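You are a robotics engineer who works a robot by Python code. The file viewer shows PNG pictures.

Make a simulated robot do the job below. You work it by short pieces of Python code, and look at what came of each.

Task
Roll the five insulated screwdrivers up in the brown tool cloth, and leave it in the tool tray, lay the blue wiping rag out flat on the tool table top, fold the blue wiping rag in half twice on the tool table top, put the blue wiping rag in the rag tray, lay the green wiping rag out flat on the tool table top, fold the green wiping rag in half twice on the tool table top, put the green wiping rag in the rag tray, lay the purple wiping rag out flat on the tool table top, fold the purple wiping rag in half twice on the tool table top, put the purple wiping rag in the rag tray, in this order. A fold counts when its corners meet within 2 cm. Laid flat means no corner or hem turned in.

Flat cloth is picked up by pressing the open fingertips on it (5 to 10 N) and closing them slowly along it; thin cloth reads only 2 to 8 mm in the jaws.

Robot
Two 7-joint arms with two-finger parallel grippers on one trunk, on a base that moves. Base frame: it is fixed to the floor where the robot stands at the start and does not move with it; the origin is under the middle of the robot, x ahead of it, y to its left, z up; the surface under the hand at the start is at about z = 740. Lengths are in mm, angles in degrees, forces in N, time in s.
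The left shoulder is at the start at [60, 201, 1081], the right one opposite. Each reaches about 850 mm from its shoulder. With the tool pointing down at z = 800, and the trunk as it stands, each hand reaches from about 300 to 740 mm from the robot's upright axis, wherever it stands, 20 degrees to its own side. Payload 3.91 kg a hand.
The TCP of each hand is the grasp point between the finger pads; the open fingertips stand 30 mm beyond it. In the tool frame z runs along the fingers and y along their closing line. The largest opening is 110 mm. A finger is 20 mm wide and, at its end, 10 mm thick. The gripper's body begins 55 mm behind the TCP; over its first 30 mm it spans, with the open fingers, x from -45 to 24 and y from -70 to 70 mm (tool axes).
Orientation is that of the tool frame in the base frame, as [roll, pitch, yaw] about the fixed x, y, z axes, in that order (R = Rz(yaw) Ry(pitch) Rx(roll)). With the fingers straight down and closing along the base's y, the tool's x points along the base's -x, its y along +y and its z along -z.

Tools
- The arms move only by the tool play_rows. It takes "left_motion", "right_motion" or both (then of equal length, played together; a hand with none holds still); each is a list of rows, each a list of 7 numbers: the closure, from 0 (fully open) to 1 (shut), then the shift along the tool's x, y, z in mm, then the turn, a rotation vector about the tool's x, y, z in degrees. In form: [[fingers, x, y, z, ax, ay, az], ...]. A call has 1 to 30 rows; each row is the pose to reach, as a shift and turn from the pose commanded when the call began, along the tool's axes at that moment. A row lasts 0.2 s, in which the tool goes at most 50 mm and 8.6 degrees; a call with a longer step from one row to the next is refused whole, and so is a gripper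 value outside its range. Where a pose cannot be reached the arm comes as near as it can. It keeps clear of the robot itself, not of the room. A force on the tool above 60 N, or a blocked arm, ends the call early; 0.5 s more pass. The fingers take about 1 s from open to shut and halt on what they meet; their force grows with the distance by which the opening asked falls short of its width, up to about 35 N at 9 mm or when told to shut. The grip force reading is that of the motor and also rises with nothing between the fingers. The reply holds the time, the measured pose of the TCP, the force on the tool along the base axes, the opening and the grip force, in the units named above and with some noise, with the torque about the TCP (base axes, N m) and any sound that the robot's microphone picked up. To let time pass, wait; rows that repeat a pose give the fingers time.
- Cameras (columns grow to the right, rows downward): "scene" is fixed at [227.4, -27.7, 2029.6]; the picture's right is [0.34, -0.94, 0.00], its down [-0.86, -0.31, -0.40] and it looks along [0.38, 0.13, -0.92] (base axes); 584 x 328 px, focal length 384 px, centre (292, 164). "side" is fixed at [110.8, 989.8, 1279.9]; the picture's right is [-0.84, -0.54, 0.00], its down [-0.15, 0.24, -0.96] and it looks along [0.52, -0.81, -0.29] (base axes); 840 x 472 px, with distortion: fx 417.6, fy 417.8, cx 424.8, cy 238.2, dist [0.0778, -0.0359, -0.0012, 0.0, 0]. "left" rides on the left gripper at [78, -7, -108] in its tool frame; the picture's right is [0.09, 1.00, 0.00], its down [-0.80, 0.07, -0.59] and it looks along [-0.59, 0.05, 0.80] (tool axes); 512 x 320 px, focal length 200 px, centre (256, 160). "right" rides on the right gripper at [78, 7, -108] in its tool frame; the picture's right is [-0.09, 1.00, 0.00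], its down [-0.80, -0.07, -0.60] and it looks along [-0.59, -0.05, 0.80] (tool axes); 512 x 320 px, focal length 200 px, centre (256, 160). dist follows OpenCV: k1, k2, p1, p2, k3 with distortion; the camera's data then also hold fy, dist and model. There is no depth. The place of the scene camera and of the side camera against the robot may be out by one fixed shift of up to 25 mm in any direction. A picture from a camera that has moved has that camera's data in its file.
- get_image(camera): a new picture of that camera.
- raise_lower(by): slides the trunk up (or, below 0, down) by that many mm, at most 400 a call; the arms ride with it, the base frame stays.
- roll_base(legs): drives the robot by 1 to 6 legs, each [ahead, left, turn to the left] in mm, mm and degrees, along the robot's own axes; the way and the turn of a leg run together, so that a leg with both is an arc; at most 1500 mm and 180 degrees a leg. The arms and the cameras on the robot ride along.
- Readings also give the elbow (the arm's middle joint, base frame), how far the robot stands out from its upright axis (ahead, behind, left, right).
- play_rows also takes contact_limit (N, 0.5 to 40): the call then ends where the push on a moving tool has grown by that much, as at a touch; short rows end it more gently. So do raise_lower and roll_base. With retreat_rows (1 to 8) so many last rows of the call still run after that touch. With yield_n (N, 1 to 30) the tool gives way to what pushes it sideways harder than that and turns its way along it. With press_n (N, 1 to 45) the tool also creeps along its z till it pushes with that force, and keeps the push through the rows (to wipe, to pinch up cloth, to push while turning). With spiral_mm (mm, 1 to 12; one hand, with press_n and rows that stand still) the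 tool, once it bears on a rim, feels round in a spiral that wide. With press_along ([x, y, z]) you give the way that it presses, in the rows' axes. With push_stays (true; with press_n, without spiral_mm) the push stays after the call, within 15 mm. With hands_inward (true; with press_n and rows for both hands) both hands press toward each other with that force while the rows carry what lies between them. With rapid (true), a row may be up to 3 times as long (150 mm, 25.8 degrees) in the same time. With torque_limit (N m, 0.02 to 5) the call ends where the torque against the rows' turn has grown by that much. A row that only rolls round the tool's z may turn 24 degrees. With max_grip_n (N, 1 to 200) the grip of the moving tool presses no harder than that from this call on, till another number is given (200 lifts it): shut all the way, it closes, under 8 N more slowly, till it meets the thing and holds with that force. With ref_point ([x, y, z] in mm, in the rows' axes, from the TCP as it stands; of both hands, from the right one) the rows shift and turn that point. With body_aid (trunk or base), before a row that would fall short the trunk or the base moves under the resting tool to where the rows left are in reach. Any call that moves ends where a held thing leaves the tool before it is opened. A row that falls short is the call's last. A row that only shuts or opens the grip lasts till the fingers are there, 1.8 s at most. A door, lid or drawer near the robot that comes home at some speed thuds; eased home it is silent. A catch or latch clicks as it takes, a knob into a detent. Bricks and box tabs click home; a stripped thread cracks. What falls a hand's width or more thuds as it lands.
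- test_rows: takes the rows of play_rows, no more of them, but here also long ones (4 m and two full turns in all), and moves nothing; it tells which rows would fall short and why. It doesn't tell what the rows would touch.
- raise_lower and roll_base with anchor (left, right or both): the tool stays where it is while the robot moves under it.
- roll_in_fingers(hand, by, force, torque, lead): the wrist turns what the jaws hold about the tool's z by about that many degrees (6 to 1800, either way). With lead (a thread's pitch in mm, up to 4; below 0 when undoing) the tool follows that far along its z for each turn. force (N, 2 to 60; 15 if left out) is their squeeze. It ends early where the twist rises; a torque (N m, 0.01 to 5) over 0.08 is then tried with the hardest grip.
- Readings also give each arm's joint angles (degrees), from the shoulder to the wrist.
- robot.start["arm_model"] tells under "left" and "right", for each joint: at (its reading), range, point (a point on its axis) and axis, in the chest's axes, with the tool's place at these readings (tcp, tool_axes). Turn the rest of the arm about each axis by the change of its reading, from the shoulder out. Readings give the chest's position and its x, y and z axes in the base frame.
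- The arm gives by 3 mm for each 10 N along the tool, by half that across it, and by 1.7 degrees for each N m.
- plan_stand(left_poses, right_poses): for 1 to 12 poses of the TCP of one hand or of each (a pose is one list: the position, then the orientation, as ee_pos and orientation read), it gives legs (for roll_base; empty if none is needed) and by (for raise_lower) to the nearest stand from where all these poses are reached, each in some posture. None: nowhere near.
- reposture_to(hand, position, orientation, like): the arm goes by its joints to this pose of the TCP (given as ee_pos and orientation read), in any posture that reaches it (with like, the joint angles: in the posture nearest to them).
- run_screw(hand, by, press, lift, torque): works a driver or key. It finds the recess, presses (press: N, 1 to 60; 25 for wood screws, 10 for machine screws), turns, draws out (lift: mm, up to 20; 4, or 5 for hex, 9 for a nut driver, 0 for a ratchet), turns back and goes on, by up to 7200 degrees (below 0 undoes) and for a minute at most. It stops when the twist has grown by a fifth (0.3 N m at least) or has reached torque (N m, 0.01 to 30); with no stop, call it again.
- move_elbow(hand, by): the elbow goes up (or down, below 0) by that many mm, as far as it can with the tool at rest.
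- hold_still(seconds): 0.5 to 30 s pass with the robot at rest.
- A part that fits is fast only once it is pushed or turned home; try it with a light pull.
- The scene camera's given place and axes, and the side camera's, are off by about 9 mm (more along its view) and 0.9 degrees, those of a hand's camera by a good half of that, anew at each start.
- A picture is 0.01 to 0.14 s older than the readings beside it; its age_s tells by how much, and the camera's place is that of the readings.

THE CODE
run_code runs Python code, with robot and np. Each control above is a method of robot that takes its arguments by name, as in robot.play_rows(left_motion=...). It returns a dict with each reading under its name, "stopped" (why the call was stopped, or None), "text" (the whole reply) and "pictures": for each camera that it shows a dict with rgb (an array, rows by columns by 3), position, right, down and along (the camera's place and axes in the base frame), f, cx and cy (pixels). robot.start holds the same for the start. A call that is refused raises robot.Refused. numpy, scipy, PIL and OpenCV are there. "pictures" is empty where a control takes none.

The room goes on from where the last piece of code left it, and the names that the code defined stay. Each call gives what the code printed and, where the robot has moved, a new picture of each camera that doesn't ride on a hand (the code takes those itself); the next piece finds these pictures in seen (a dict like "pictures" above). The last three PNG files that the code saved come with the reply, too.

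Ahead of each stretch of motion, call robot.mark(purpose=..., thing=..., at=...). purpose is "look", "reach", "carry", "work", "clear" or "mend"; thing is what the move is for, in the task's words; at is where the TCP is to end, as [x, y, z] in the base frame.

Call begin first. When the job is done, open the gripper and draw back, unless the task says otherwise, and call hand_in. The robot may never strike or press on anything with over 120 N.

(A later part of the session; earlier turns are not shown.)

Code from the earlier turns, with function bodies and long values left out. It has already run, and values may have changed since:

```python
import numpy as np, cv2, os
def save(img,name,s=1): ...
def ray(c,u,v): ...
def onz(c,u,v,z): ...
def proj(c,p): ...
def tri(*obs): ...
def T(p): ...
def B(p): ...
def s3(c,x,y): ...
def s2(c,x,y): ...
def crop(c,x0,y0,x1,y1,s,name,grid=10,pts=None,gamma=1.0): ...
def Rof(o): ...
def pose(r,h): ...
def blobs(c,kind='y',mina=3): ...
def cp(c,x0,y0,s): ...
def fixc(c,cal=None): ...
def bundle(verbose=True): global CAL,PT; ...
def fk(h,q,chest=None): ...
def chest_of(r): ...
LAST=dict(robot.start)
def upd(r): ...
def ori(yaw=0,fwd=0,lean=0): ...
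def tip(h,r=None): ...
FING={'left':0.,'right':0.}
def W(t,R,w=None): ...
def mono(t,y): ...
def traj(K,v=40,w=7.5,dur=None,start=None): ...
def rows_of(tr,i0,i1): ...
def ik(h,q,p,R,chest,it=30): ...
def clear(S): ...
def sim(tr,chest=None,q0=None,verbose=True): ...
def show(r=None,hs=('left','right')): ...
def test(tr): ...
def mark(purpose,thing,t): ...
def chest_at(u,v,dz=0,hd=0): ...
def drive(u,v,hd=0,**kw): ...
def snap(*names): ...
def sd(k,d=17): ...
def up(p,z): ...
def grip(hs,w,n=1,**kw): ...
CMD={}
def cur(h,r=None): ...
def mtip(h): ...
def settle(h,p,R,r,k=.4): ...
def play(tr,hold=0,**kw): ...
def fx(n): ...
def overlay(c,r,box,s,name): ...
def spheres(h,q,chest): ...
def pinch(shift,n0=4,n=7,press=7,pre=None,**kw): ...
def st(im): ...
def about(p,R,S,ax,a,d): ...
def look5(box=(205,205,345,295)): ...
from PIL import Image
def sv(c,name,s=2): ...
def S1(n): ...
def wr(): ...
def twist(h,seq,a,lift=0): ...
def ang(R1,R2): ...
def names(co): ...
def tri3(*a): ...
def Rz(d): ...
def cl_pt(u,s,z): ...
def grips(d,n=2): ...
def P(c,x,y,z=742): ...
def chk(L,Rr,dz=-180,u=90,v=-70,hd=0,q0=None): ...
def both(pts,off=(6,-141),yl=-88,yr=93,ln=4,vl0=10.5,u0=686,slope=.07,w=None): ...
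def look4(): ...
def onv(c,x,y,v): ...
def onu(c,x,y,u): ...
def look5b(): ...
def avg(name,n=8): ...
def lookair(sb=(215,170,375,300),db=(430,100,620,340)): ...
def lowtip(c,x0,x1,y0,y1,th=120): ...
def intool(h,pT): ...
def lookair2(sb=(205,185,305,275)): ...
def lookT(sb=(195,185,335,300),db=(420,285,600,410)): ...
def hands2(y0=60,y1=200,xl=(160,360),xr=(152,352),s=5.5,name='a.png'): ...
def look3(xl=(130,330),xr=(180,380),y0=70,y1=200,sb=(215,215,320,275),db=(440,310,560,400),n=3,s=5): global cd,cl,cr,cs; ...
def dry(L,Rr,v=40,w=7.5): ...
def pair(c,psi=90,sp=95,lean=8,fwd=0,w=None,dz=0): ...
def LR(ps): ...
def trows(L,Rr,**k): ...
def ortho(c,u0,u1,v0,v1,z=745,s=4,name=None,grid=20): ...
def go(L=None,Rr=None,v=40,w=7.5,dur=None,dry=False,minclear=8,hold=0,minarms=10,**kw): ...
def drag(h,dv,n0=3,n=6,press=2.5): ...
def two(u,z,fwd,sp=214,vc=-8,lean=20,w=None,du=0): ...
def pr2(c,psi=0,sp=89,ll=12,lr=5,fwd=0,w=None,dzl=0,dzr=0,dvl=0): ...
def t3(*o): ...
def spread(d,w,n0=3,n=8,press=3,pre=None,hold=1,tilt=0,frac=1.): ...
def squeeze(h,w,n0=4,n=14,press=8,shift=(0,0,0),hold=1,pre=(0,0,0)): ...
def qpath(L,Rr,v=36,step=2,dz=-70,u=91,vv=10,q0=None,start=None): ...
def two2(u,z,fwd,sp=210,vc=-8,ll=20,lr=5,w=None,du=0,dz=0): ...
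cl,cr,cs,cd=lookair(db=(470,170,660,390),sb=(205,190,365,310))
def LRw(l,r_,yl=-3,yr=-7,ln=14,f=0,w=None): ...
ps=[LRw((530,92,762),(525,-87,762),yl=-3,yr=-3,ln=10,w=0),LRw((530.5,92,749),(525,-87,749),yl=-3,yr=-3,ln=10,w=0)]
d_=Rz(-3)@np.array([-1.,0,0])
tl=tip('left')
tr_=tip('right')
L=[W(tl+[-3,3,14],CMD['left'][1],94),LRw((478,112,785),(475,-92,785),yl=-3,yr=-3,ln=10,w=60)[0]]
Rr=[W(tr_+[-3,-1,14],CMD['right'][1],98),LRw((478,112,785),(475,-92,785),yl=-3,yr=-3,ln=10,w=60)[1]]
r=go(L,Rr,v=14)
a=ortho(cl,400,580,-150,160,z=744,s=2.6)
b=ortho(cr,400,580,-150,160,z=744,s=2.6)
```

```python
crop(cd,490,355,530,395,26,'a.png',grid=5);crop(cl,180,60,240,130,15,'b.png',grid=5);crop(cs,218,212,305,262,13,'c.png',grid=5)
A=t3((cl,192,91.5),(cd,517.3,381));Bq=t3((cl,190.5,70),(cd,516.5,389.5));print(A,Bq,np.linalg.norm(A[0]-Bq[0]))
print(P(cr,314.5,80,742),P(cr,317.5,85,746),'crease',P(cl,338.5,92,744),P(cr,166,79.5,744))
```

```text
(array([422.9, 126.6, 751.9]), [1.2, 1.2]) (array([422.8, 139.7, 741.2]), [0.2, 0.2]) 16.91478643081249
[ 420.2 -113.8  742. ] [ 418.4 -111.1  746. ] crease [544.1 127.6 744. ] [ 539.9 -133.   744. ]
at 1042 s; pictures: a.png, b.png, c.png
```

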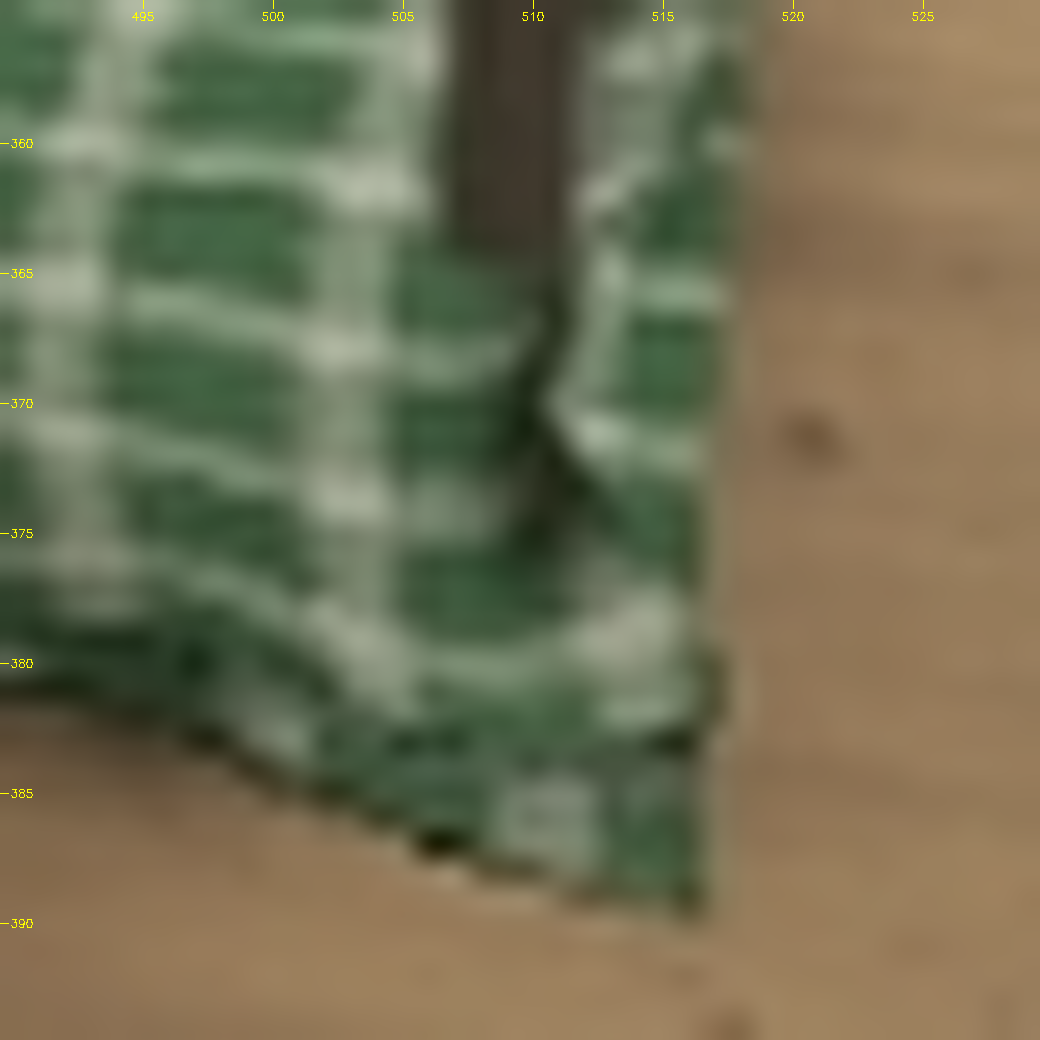

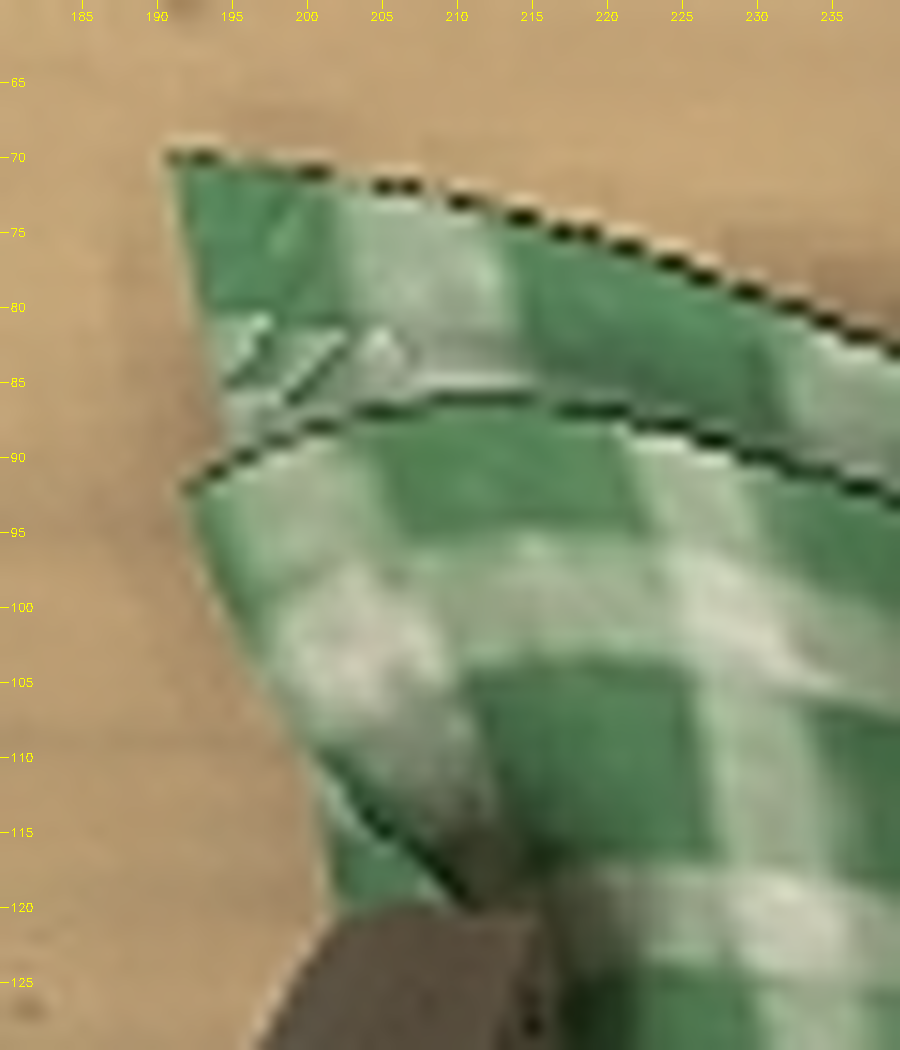

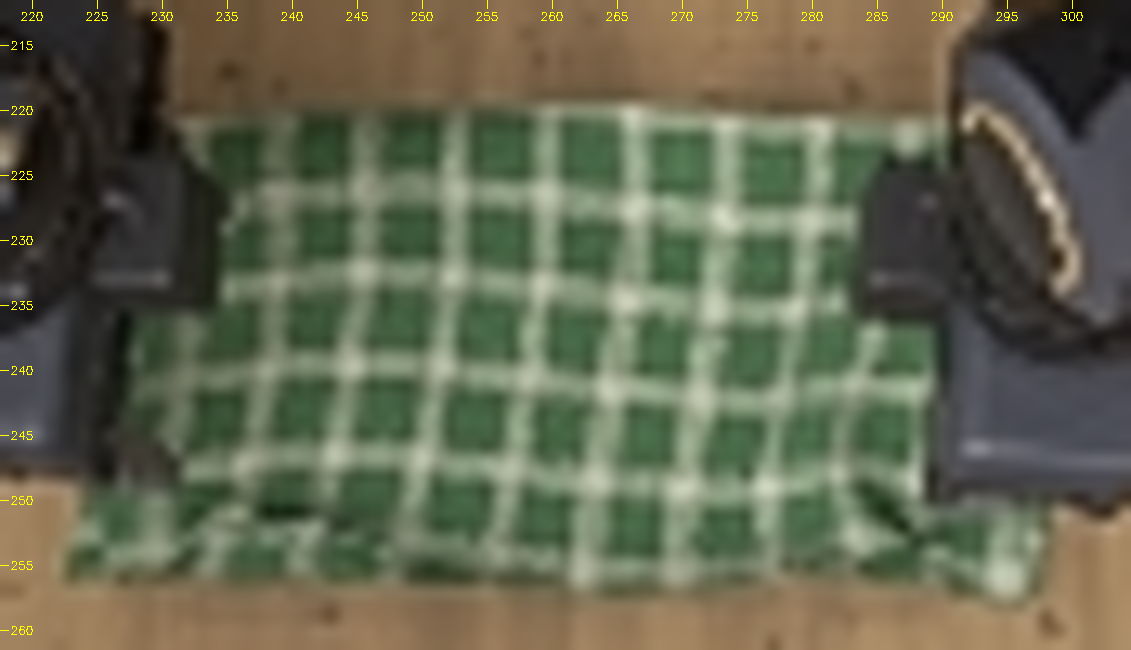

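```python
show()
```

```text
left tip [476.37 112.17 787.44] w 59.9 g 0.0 F [0.16 0.15 0.2 ] q [  4.  39.  18. 118. -40.  33. -47.] elb [ 360.  319. 1255.]
right tip [474.81 -93.02 783.96] w 59.8 g 0.0 F [-0.23 -0.66  0.6 ] q [ -9.  37.   1. 120. -23.  27. -56.] elb [ 352. -256. 1276.]
t 1041.5 stopped None chest [  90.08   10.95 1012.  ]
at 1042 s; pictures: none, as the robot has not moved
```

```python
look3(xl=(100,400),xr=(100,400),y0=40,y1=260)
```

```text
at 1042 s; pictures: b.png, c.png
```

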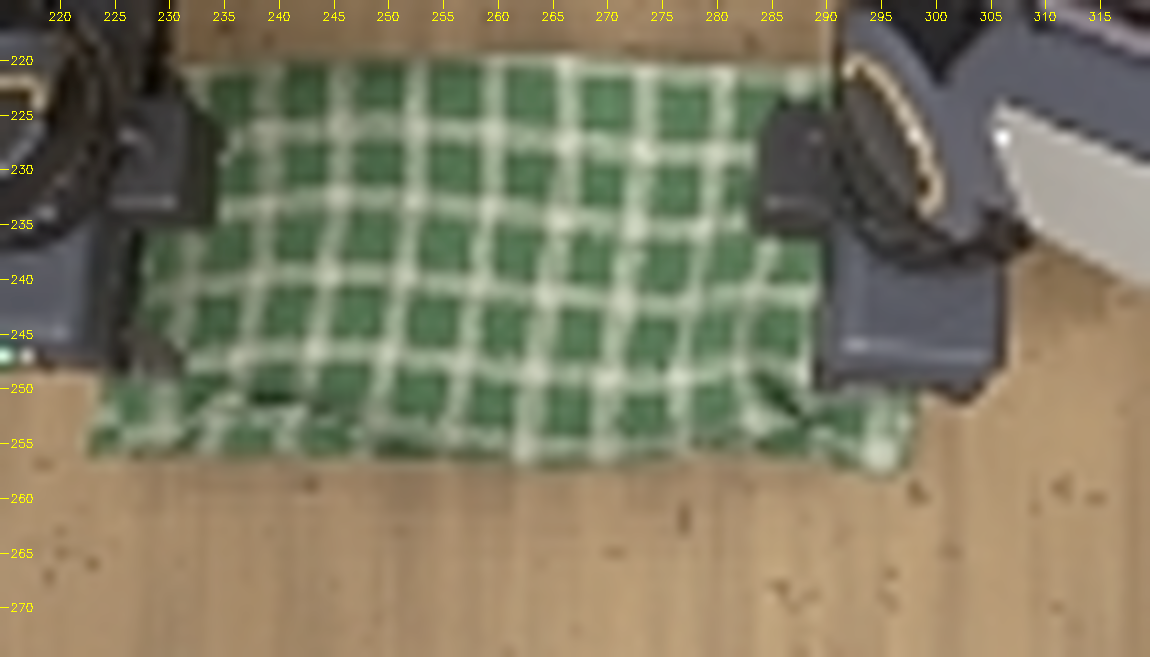

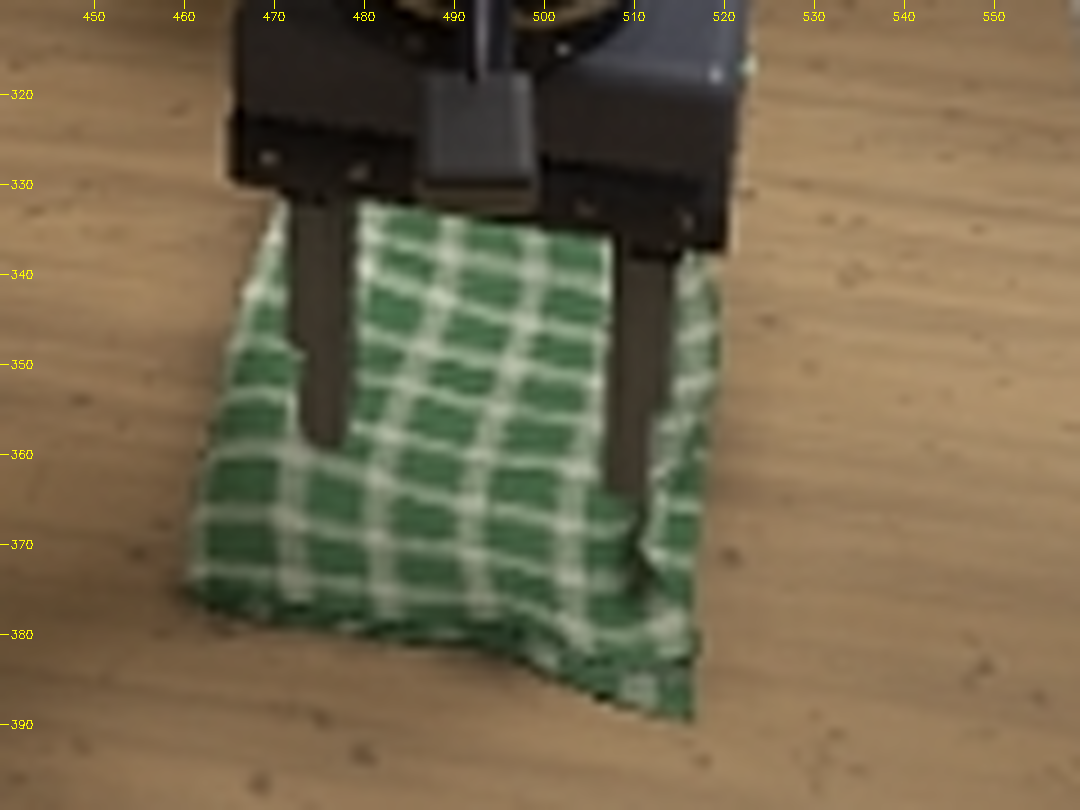

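View /tmp/a.png

```text
The path /tmp/a.png does not exist. Please provide a valid path.
```

```python
import os;print(os.getcwd())
im=np.vstack([crop(cl,60,20,440,260,3,None,grid=20,gamma=.9),crop(cr,60,20,440,260,3,None,grid=20,gamma=.9)]);Image.fromarray(im).save('a.png')
ortho(cl,390,570,20,170,745,5,'b.png');ortho(cr,390,570,-170,-20,745,5,'c.png')
```

```text
/workdir/runs/start0
at 1042 s; pictures: a.png, b.png, c.png
```

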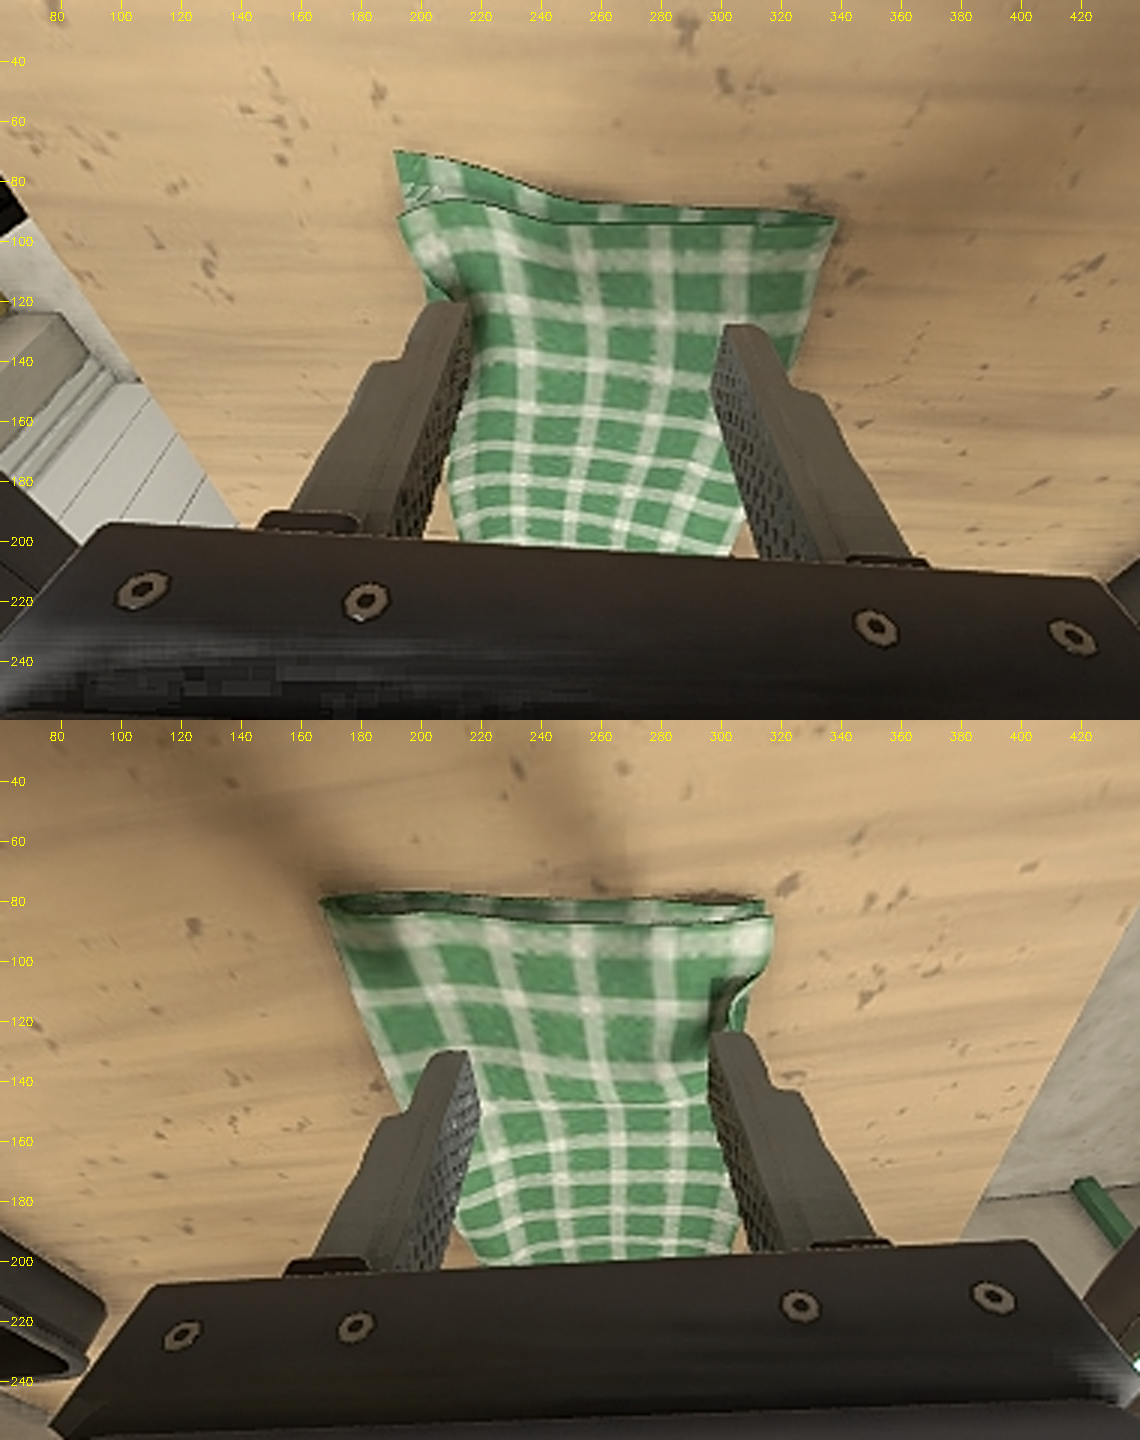

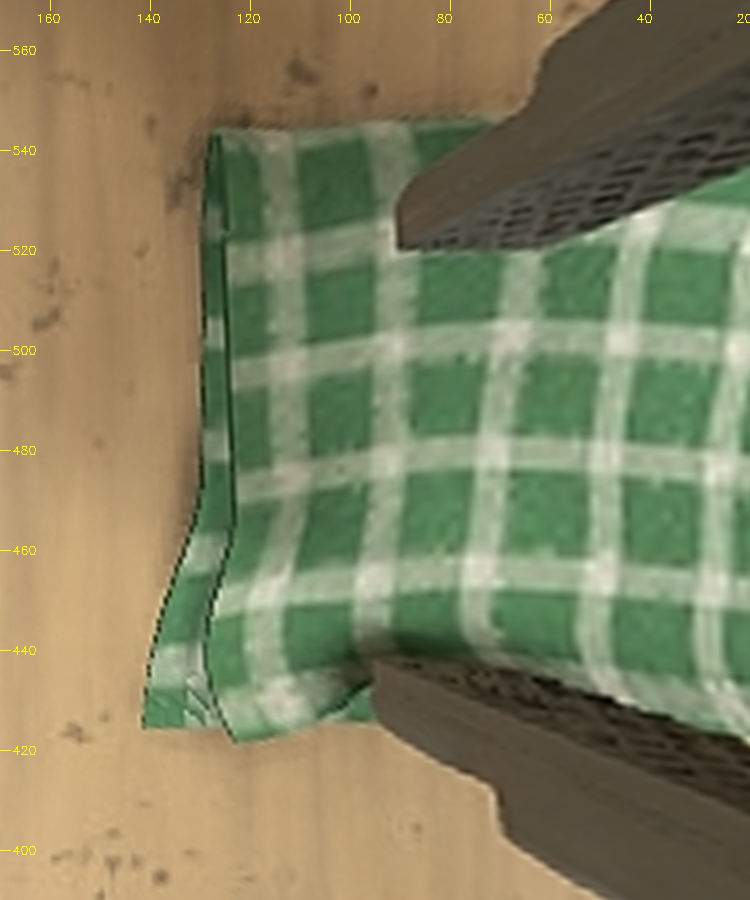

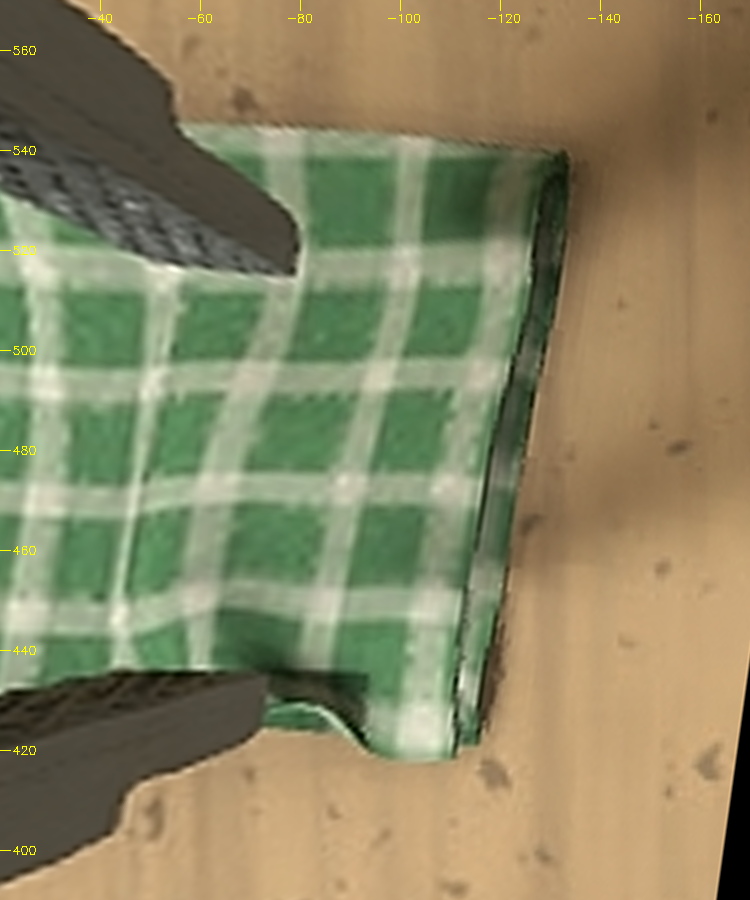

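```python
import linecache
ps=[LRw((447,112,772),(468,-97,768),yl=-3,yr=-5,ln=8,w=60),LRw((441,113,751),(467,-98,749),yl=-3,yr=-5,ln=6,w=60)]
L,Rr=LR(ps);L=[(p[0],p[1],1.0) for p in L]
dry(L,Rr,v=12)
mark('work','green wiping rag',(441,116,781))
r=go(L,Rr,v=[11,9]);show(r)
r=upd(robot.play_rows(right_motion=[[FING['right'],0,0,0,0,0,0]]*4,press_n=6,push_stays=True));CMD['right']=cur('right',LAST);show(r)
look3(xl=(130,360),xr=(160,390),y0=60,y1=190,s=5,sb=(215,205,315,270),db=(450,320,550,400))
```

```text
sim left rows 6 clear (91, 'body-table', 6) ikerr 0.3 q [ -5.  42.   8. 124. -50.  25. -35.] elbow [ 374.  280. 1254.]
 sim right rows 6 clear (89, 'body-table', 6) ikerr 0.2 q [-15.  43.  -7. 121. -27.  21. -49.] elbow [ 372. -219. 1265.]
 arms (148, 'body/body', 6)
left tip [443.95 112.7  749.17] w 0.0 g 25.9 F [-0.23 -0.34 -0.8 ] q [ -6.  42.   7. 124. -50.  24. -34.] elb [ 378.  278. 1256.]
right tip [465.98 -99.14 749.97] w 59.8 g 0.1 F [-0.27 -1.07 -0.4 ] q [-15.  43.  -7. 121. -27.  21. -49.] elb [ 372. -221. 1265.]
t 1043.4 stopped None chest [  90.08   10.95 1012.  ]
left tip [443.72 112.67 748.87] w 0.0 g 26.4 F [0.07 0.19 0.  ] q [ -6.  42.   7. 125. -50.  24. -34.] elb [ 375.  276. 1254.]
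right tip [466.03 -99.15 744.37] w 59.8 g 0.1 F [-0.22 -0.03  3.5 ] q [-15.  44.  -7. 121. -28.  20. -48.] elb [ 377. -215. 1263.]
t 1044.5 stopped None chest [  90.08   10.95 1012.1 ]
at 1045 s; pictures: scene, side, a.png, b.png, c.png
```

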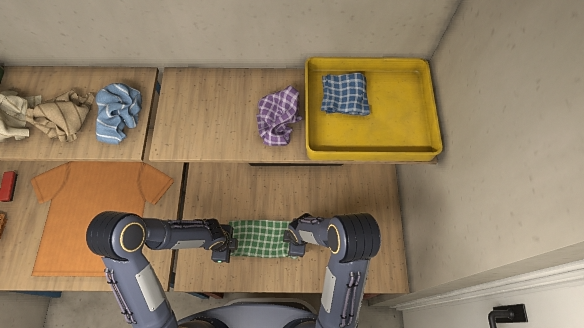

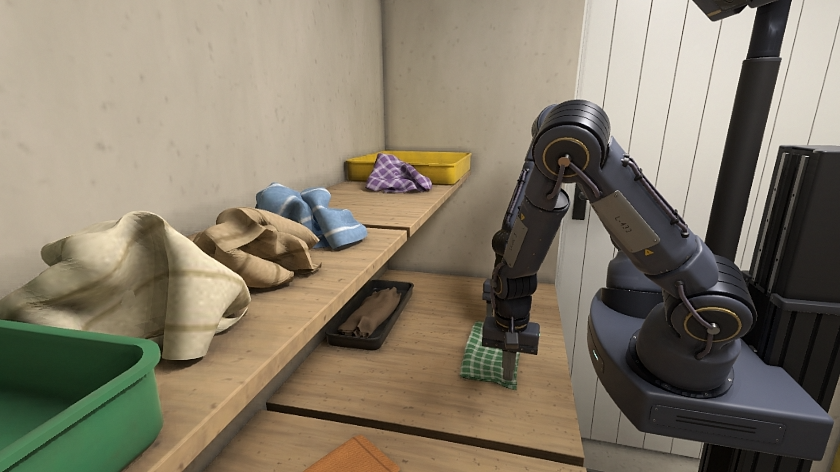

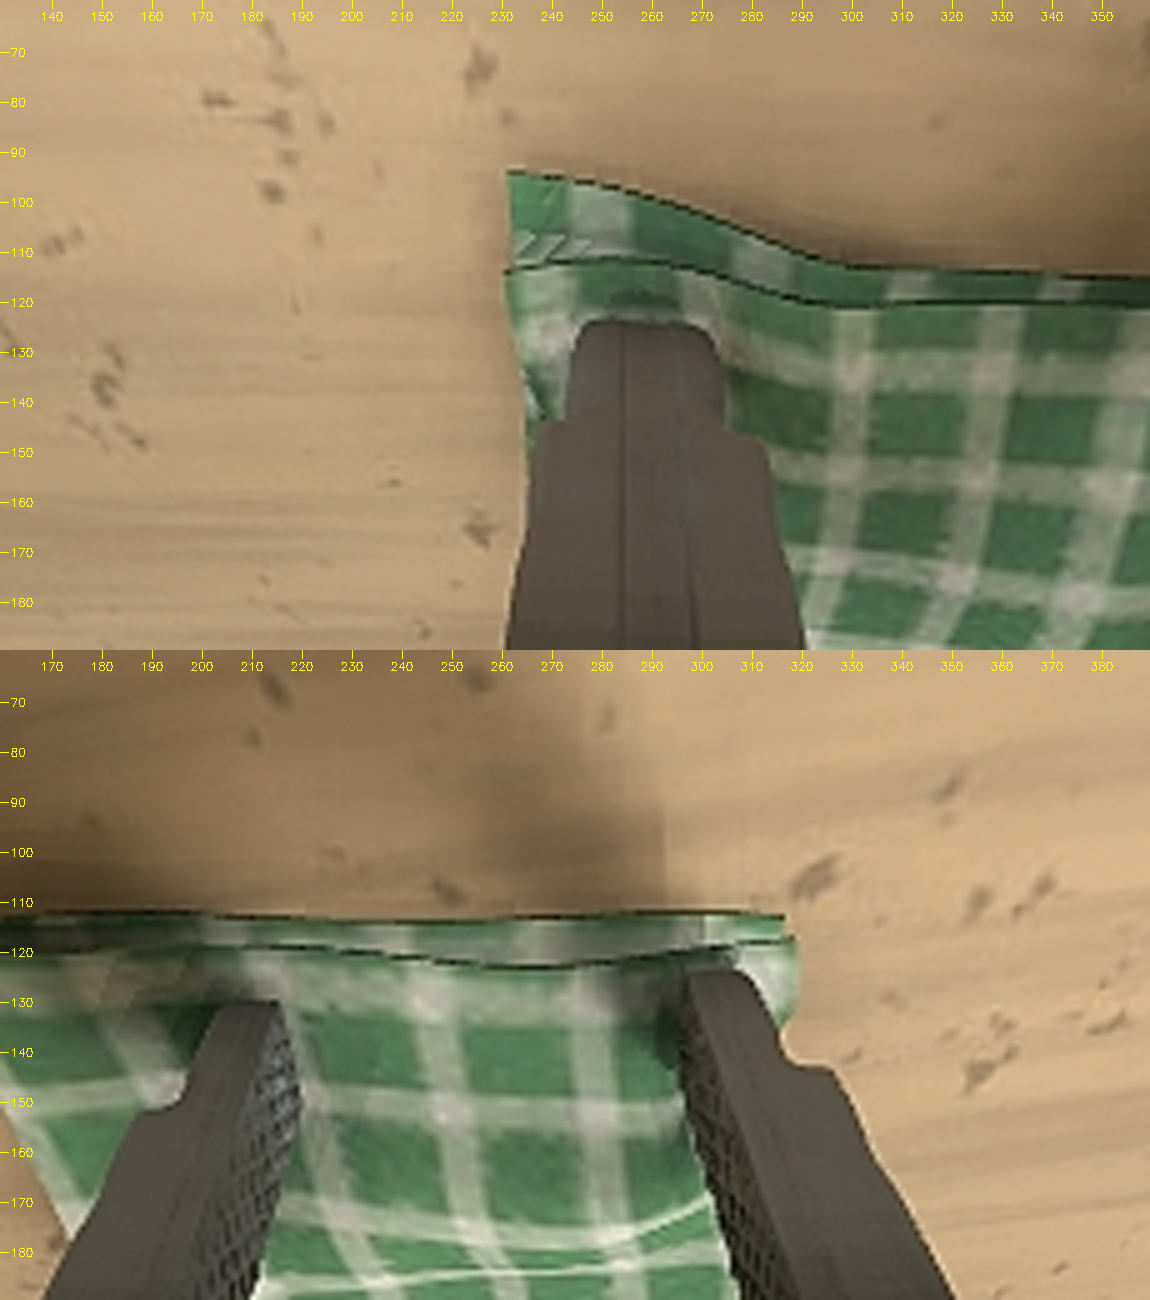

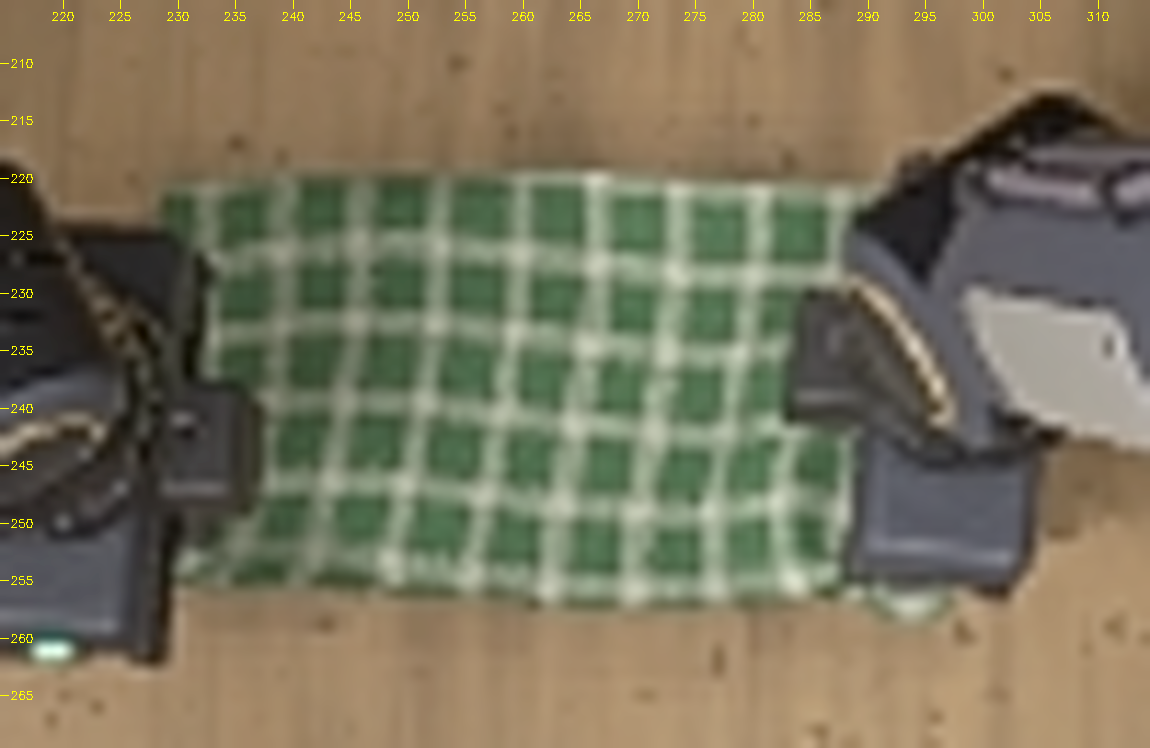

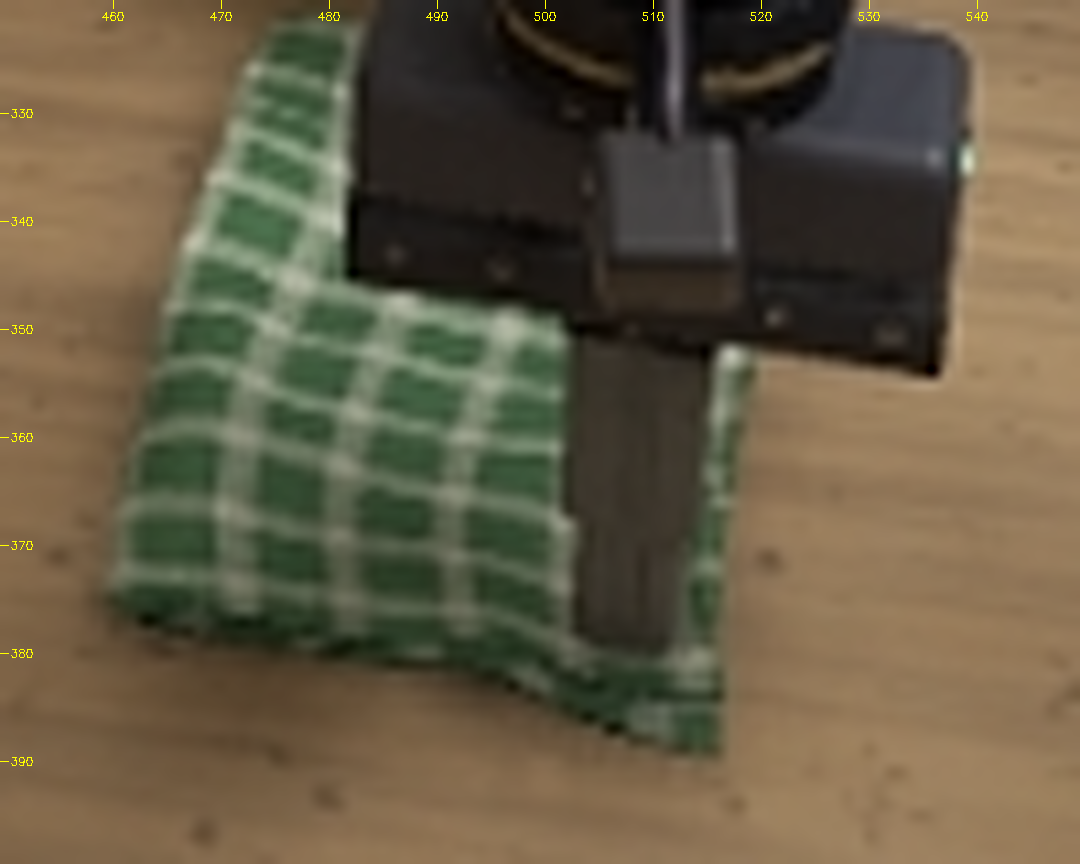

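```python
print(P(cl,231,93.5,741),P(cl,230.5,113.5,745))
r=drag('left',(-1.5,11,0),n0=4,n=5,press=3);show(r)
look3(xl=(130,360),xr=(160,390),y0=60,y1=190,s=5,sb=(215,205,315,270),db=(450,320,550,400))
```

```text
[425.7 140.1 741. ] [425.1 127.3 745. ]
left tip [442.83 123.53 743.28] w 0.0 g 26.6 F [-0.08 -2.31  3.5 ] q [ -5.  43.   6. 125. -52.  23. -34.] elb [ 376.  278. 1248.]
right tip [465.99 -99.12 744.17] w 59.8 g 0.0 F [ 0.57 -0.2   7.2 ] q [-15.  44.  -7. 121. -28.  20. -48.] elb [ 377. -215. 1262.]
t 1046.8 stopped None chest [  89.95   10.89 1012.1 ]
at 1047 s; pictures: scene, side, a.png, b.png, c.png
```

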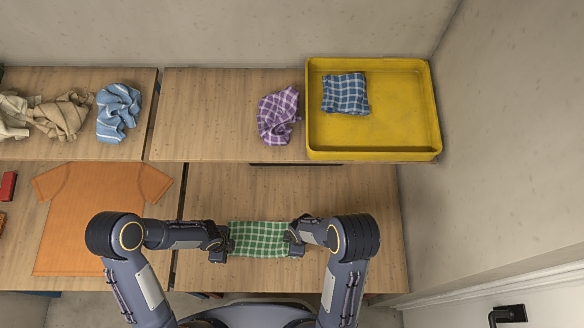

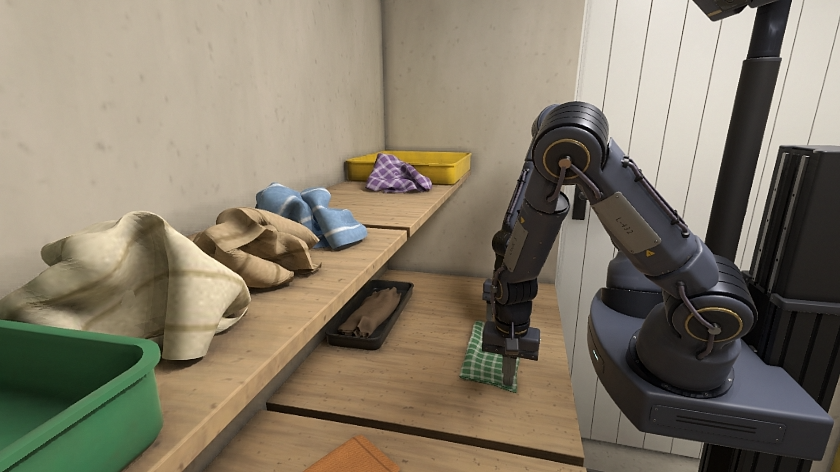

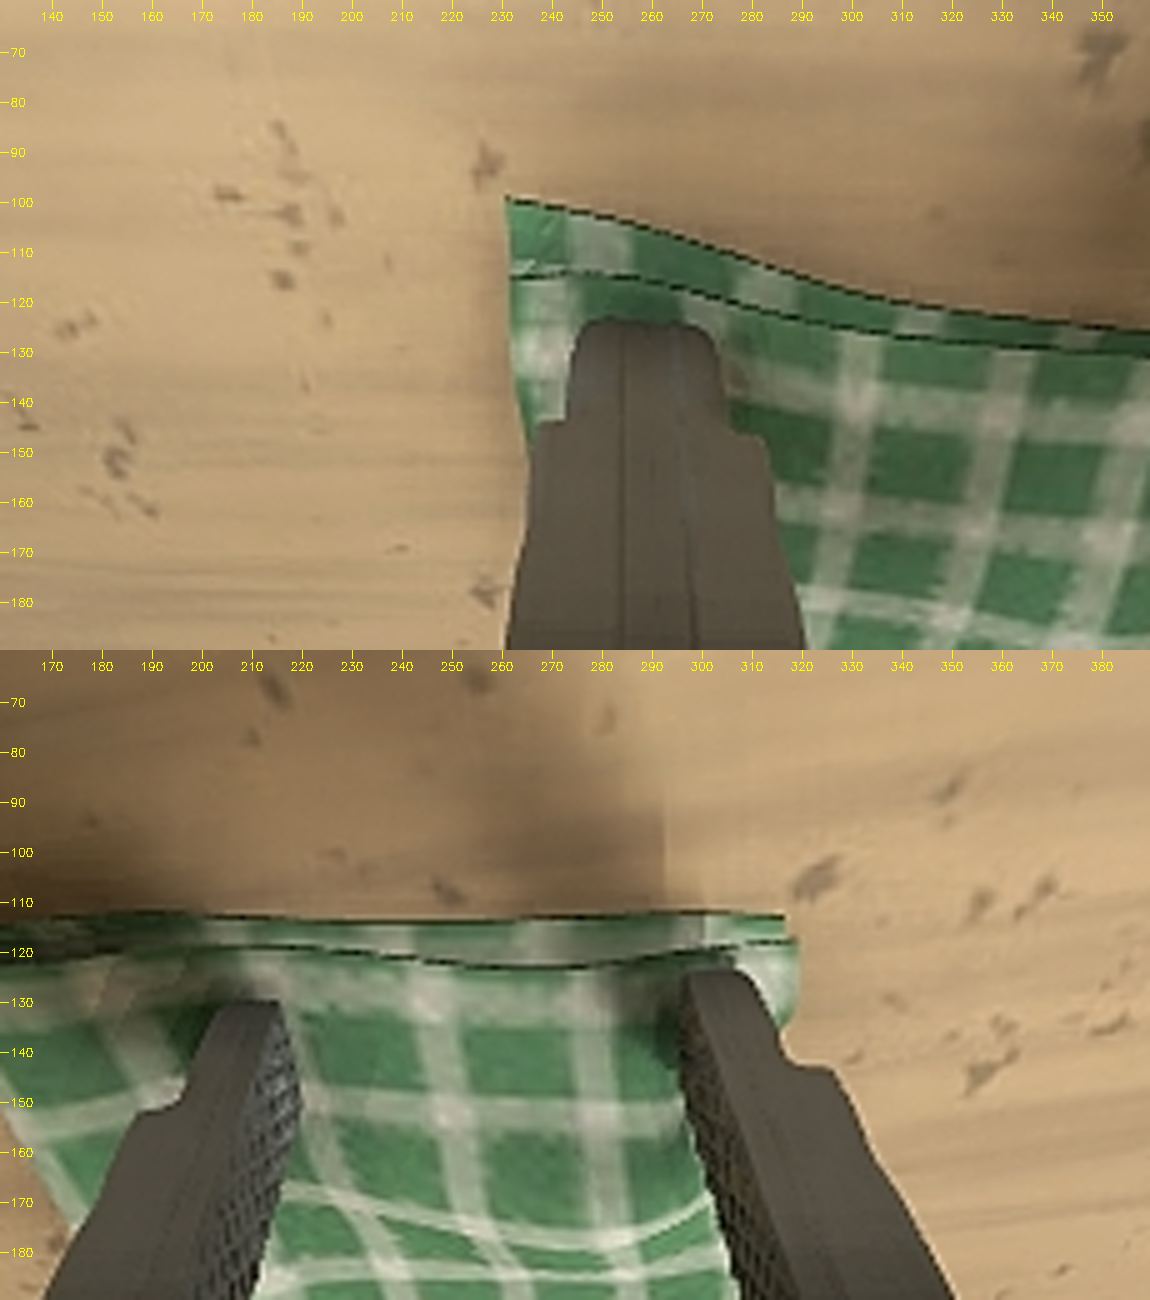

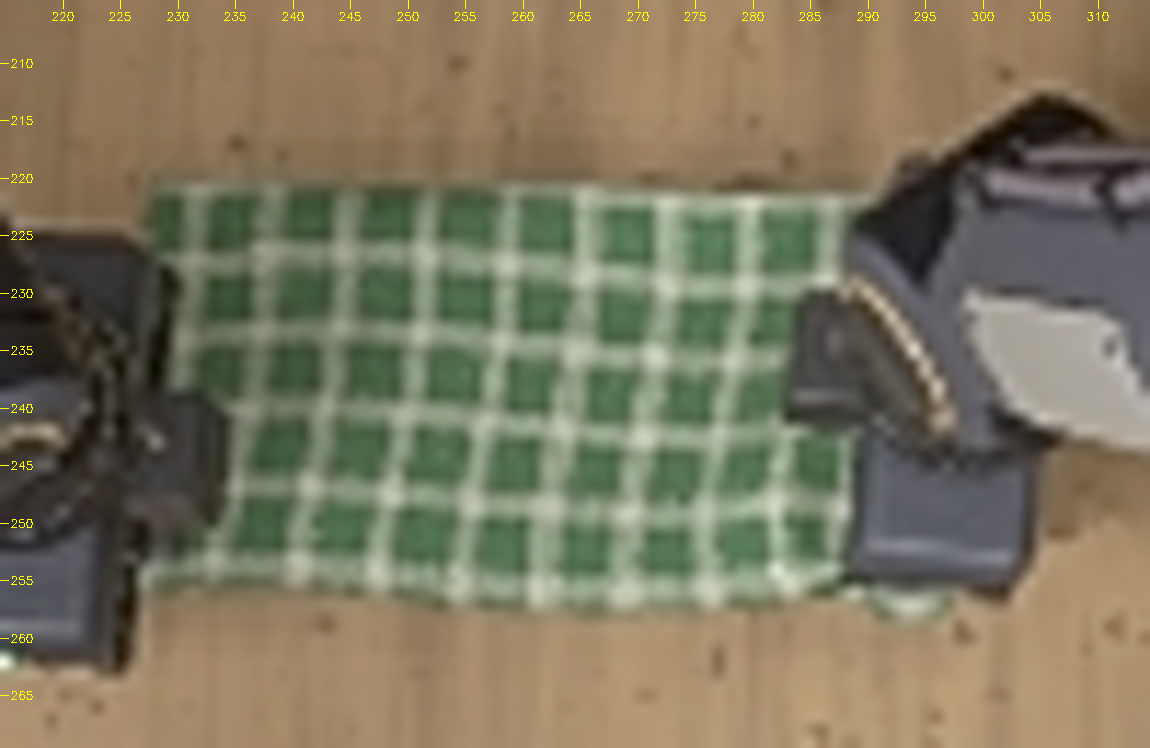

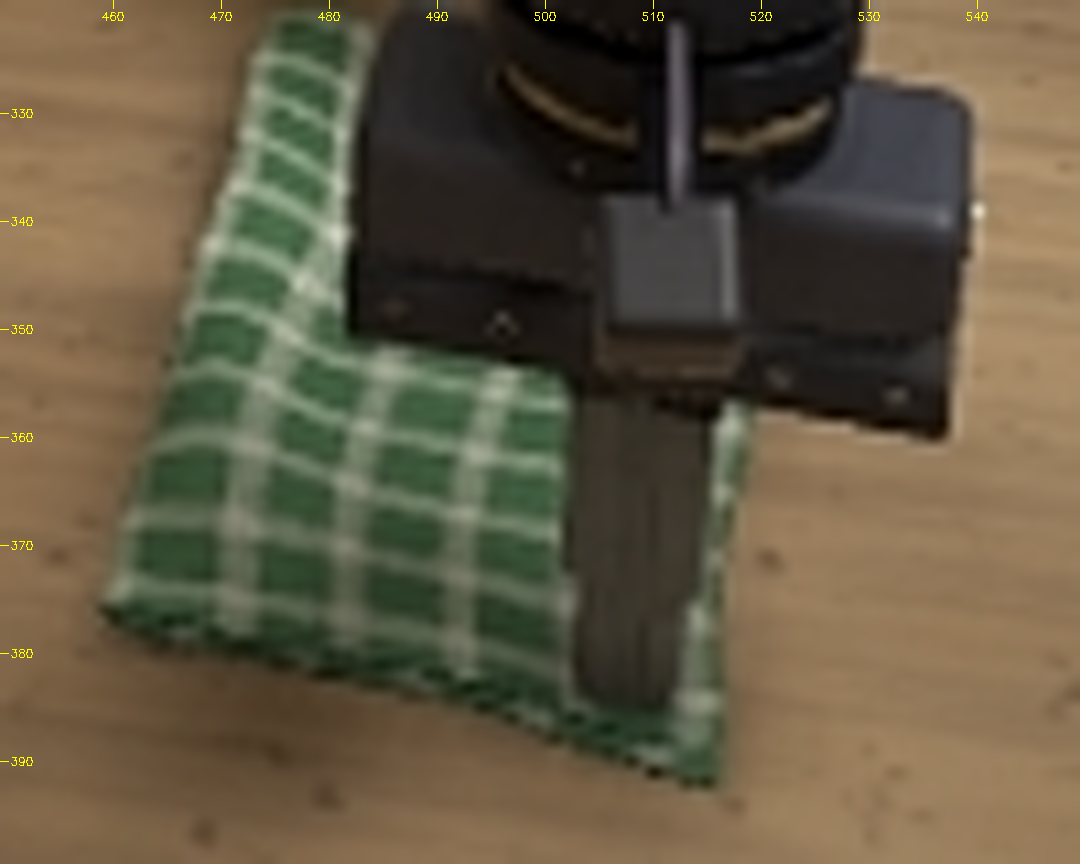

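```python
print('NL',P(cl,230.5,99,741),P(cl,231,115.5,744),'FL',P(cd,459,376,743),'NR',P(cr,316.5,113,741),P(cr,318.5,117,745))
def plan2(ll,lr,fwd=0):
    tl=tip('left');tr_=tip('right')
    ps=[(W(tl+[0,0,14],CMD['left'][1],10),W(tr_+[0,0,14],CMD['right'][1],60)),
        (W((475,95,790),ori(-115,-3,-4),35),W((455,-103,790),ori(66,2,4),56)),
        (W((515,15,800),ori(-165,-ll*.7,0),52),W((436,-100,795),ori(15,lr*.7,1),54)),
        pr2((480.5,-82,780),-6,90,ll,lr,w=52,dvl=-3),pr2((480.5,-88,750),-6,85,ll,lr,w=52,dvl=-3)]
    arc=[pr2((481.5,-58,760),-6,83,ll,lr),pr2((482,-35,792),-6,83,ll,lr),pr2((482,0,815),-6,83,ll,lr),pr2((482,24,804),-6,83,ll,lr),pr2((482,46,786),-6,83,ll,lr),pr2((482,62,768),-6,83,ll,lr),pr2((482,70,754),-6,83,ll,lr)]
    return ps,arc
for ll,lr in[(12,5),(8,9),(5,12)]:
    ps,arc=plan2(ll,lr);print(ll,lr);dry(*LR(ps),v=26);dry(*LR(ps+arc),v=26)
print([(p[0]+30*p[1][:,2]).round(1) for p in ps[-1]])
```

```text
NL [424.1 149.7 741. ] [424.2 139.4 744. ] FL [544.7 125.9 743. ] NR [ 418.6 -111.1  741. ] [ 418.1 -110.   745. ]
12 5
 sim left rows 18 clear (36, 'fore-shelf', 14) ikerr 0.3 q [ -14.   77.   35.   72.  -49.   71. -122.] elbow [ 468.  165. 1111.]
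 sim right rows 18 clear (85, 'body-table', 0) ikerr 0.3 q [-45.  49. -30. 127.   5.  12.  25.] elbow [ 329.  -98. 1283.]
 arms (33, 'body/body', 14)
 sim left rows 26 clear (19, 'wrist-shelf', 22) ikerr 0.2 q [   6.   62.   34.   92.  -52.   66. -129.] elbow [ 446.  294. 1148.]
 sim right rows 26 clear (85, 'body-table', 0) ikerr 0.3 q [-63.  61. -27. 108.  13.  27.  40.] elbow [ 282.    0. 1257.]
 arms (32, 'body/body', 19)
8 9
 sim left rows 18 clear (44, 'fore-shelf', 14) ikerr 0.3 q [ -15.   75.   34.   76.  -52.   67. -118.] elbow [ 464.  166. 1123.]
 sim right rows 18 clear (85, 'body-table', 0) ikerr 0.3 q [-48.  49. -31. 130.   5.   7.  26.] elbow [ 321.  -85. 1283.]
 arms (33, 'body/body', 14)
 sim left rows 26 clear (27, 'wrist-shelf', 22) ikerr 0.3 q [   5.   60.   33.   96.  -55.   61. -126.] elbow [ 440.  295. 1159.]
 sim right rows 26 clear (85, 'body-table', 0) ikerr 0.3 q [-68.  62. -29. 111.  14.  23.  41.] elbow [ 262.   13. 1256.]
 arms (32, 'body/body', 19)
5 12
 sim left rows 18 clear (51, 'wrist-shelf', 14) ikerr 0.3 q [ -15.   73.   33.   79.  -54.   64. -116.] elbow [ 461.  167. 1131.]
 sim right rows 18 clear (85, 'body-table', 0) ikerr 0.3 q [-51.  50. -33. 132.   6.   2.  27.] elbow [ 314.  -74. 1283.]
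 arms (33, 'body/body', 14)
 sim left rows 26 clear (36, 'wrist-shelf', 22) ikerr 0.3 q [   4.   59.   32.   99.  -57.   58. -124.] elbow [ 436.  295. 1168.]
 sim right rows 26 clear (85, 'body-table', 0) ikerr 0.3 q [-71.  63. -31. 112.  16.  20.  42.] elbow [ 247.   23. 1254.]
 arms (32, 'body/body', 19)
[array([522.6, -93.9, 750. ]), array([438.4, -82.1, 750. ])]
at 1047 s; pictures: none, as the robot has not moved
```

```python
LLn,LRn=11,6
ps,arc=plan2(LLn,LRn)
ps=ps[:3]+[pr2((480.5,-80,778),-6,90,LLn,LRn,w=52,dvl=-3),pr2((480.5,-85,757),-6,85.5,LLn,LRn,w=52,dvl=-4)]
CMD['right']=cur('right',LAST);CMD['left']=cur('left',LAST)
L,Rr=LR(ps);dry(L,Rr,v=26);trows(L,Rr,v=26)
mark('reach','green wiping rag',(480,-85,787))
r=go(L,Rr,v=[12,26,28,26,14]);show(r)
look3(xl=(150,370),xr=(140,360),y0=70,y1=190,s=5.2,sb=(215,205,320,275),db=(440,300,550,400))
```

```text
sim left rows 17 clear (39, 'fore-shelf', 13) ikerr 0.3 q [ -14.   75.   36.   74.  -50.   71. -121.] elbow [ 466.  169. 1118.]
 sim right rows 17 clear (85, 'body-table', 0) ikerr 0.3 q [-47.  48. -31. 128.   5.  12.  25.] elbow [ 319.  -95. 1288.]
 arms (34, 'body/body', 13)
every row is in reach
left tip [522.28 -93.11 756.  ] w 51.6 g 0.1 F [ 0.34 -0.23 -0.1 ] q [ -15.   75.   34.   74.  -48.   70. -121.] elb [ 468.  164. 1118.]
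right tip [439.38 -78.97 754.44] w 52.1 g 0.1 F [-0.2   1.24 -0.2 ] q [-47.  48. -30. 128.   5.  12.  25.] elb [ 322.  -92. 1287.]
t 1051.1 stopped None chest [  90.23   10.78 1012.  ]
at 1051 s; pictures: scene, side, a.png, b.png, c.png
```

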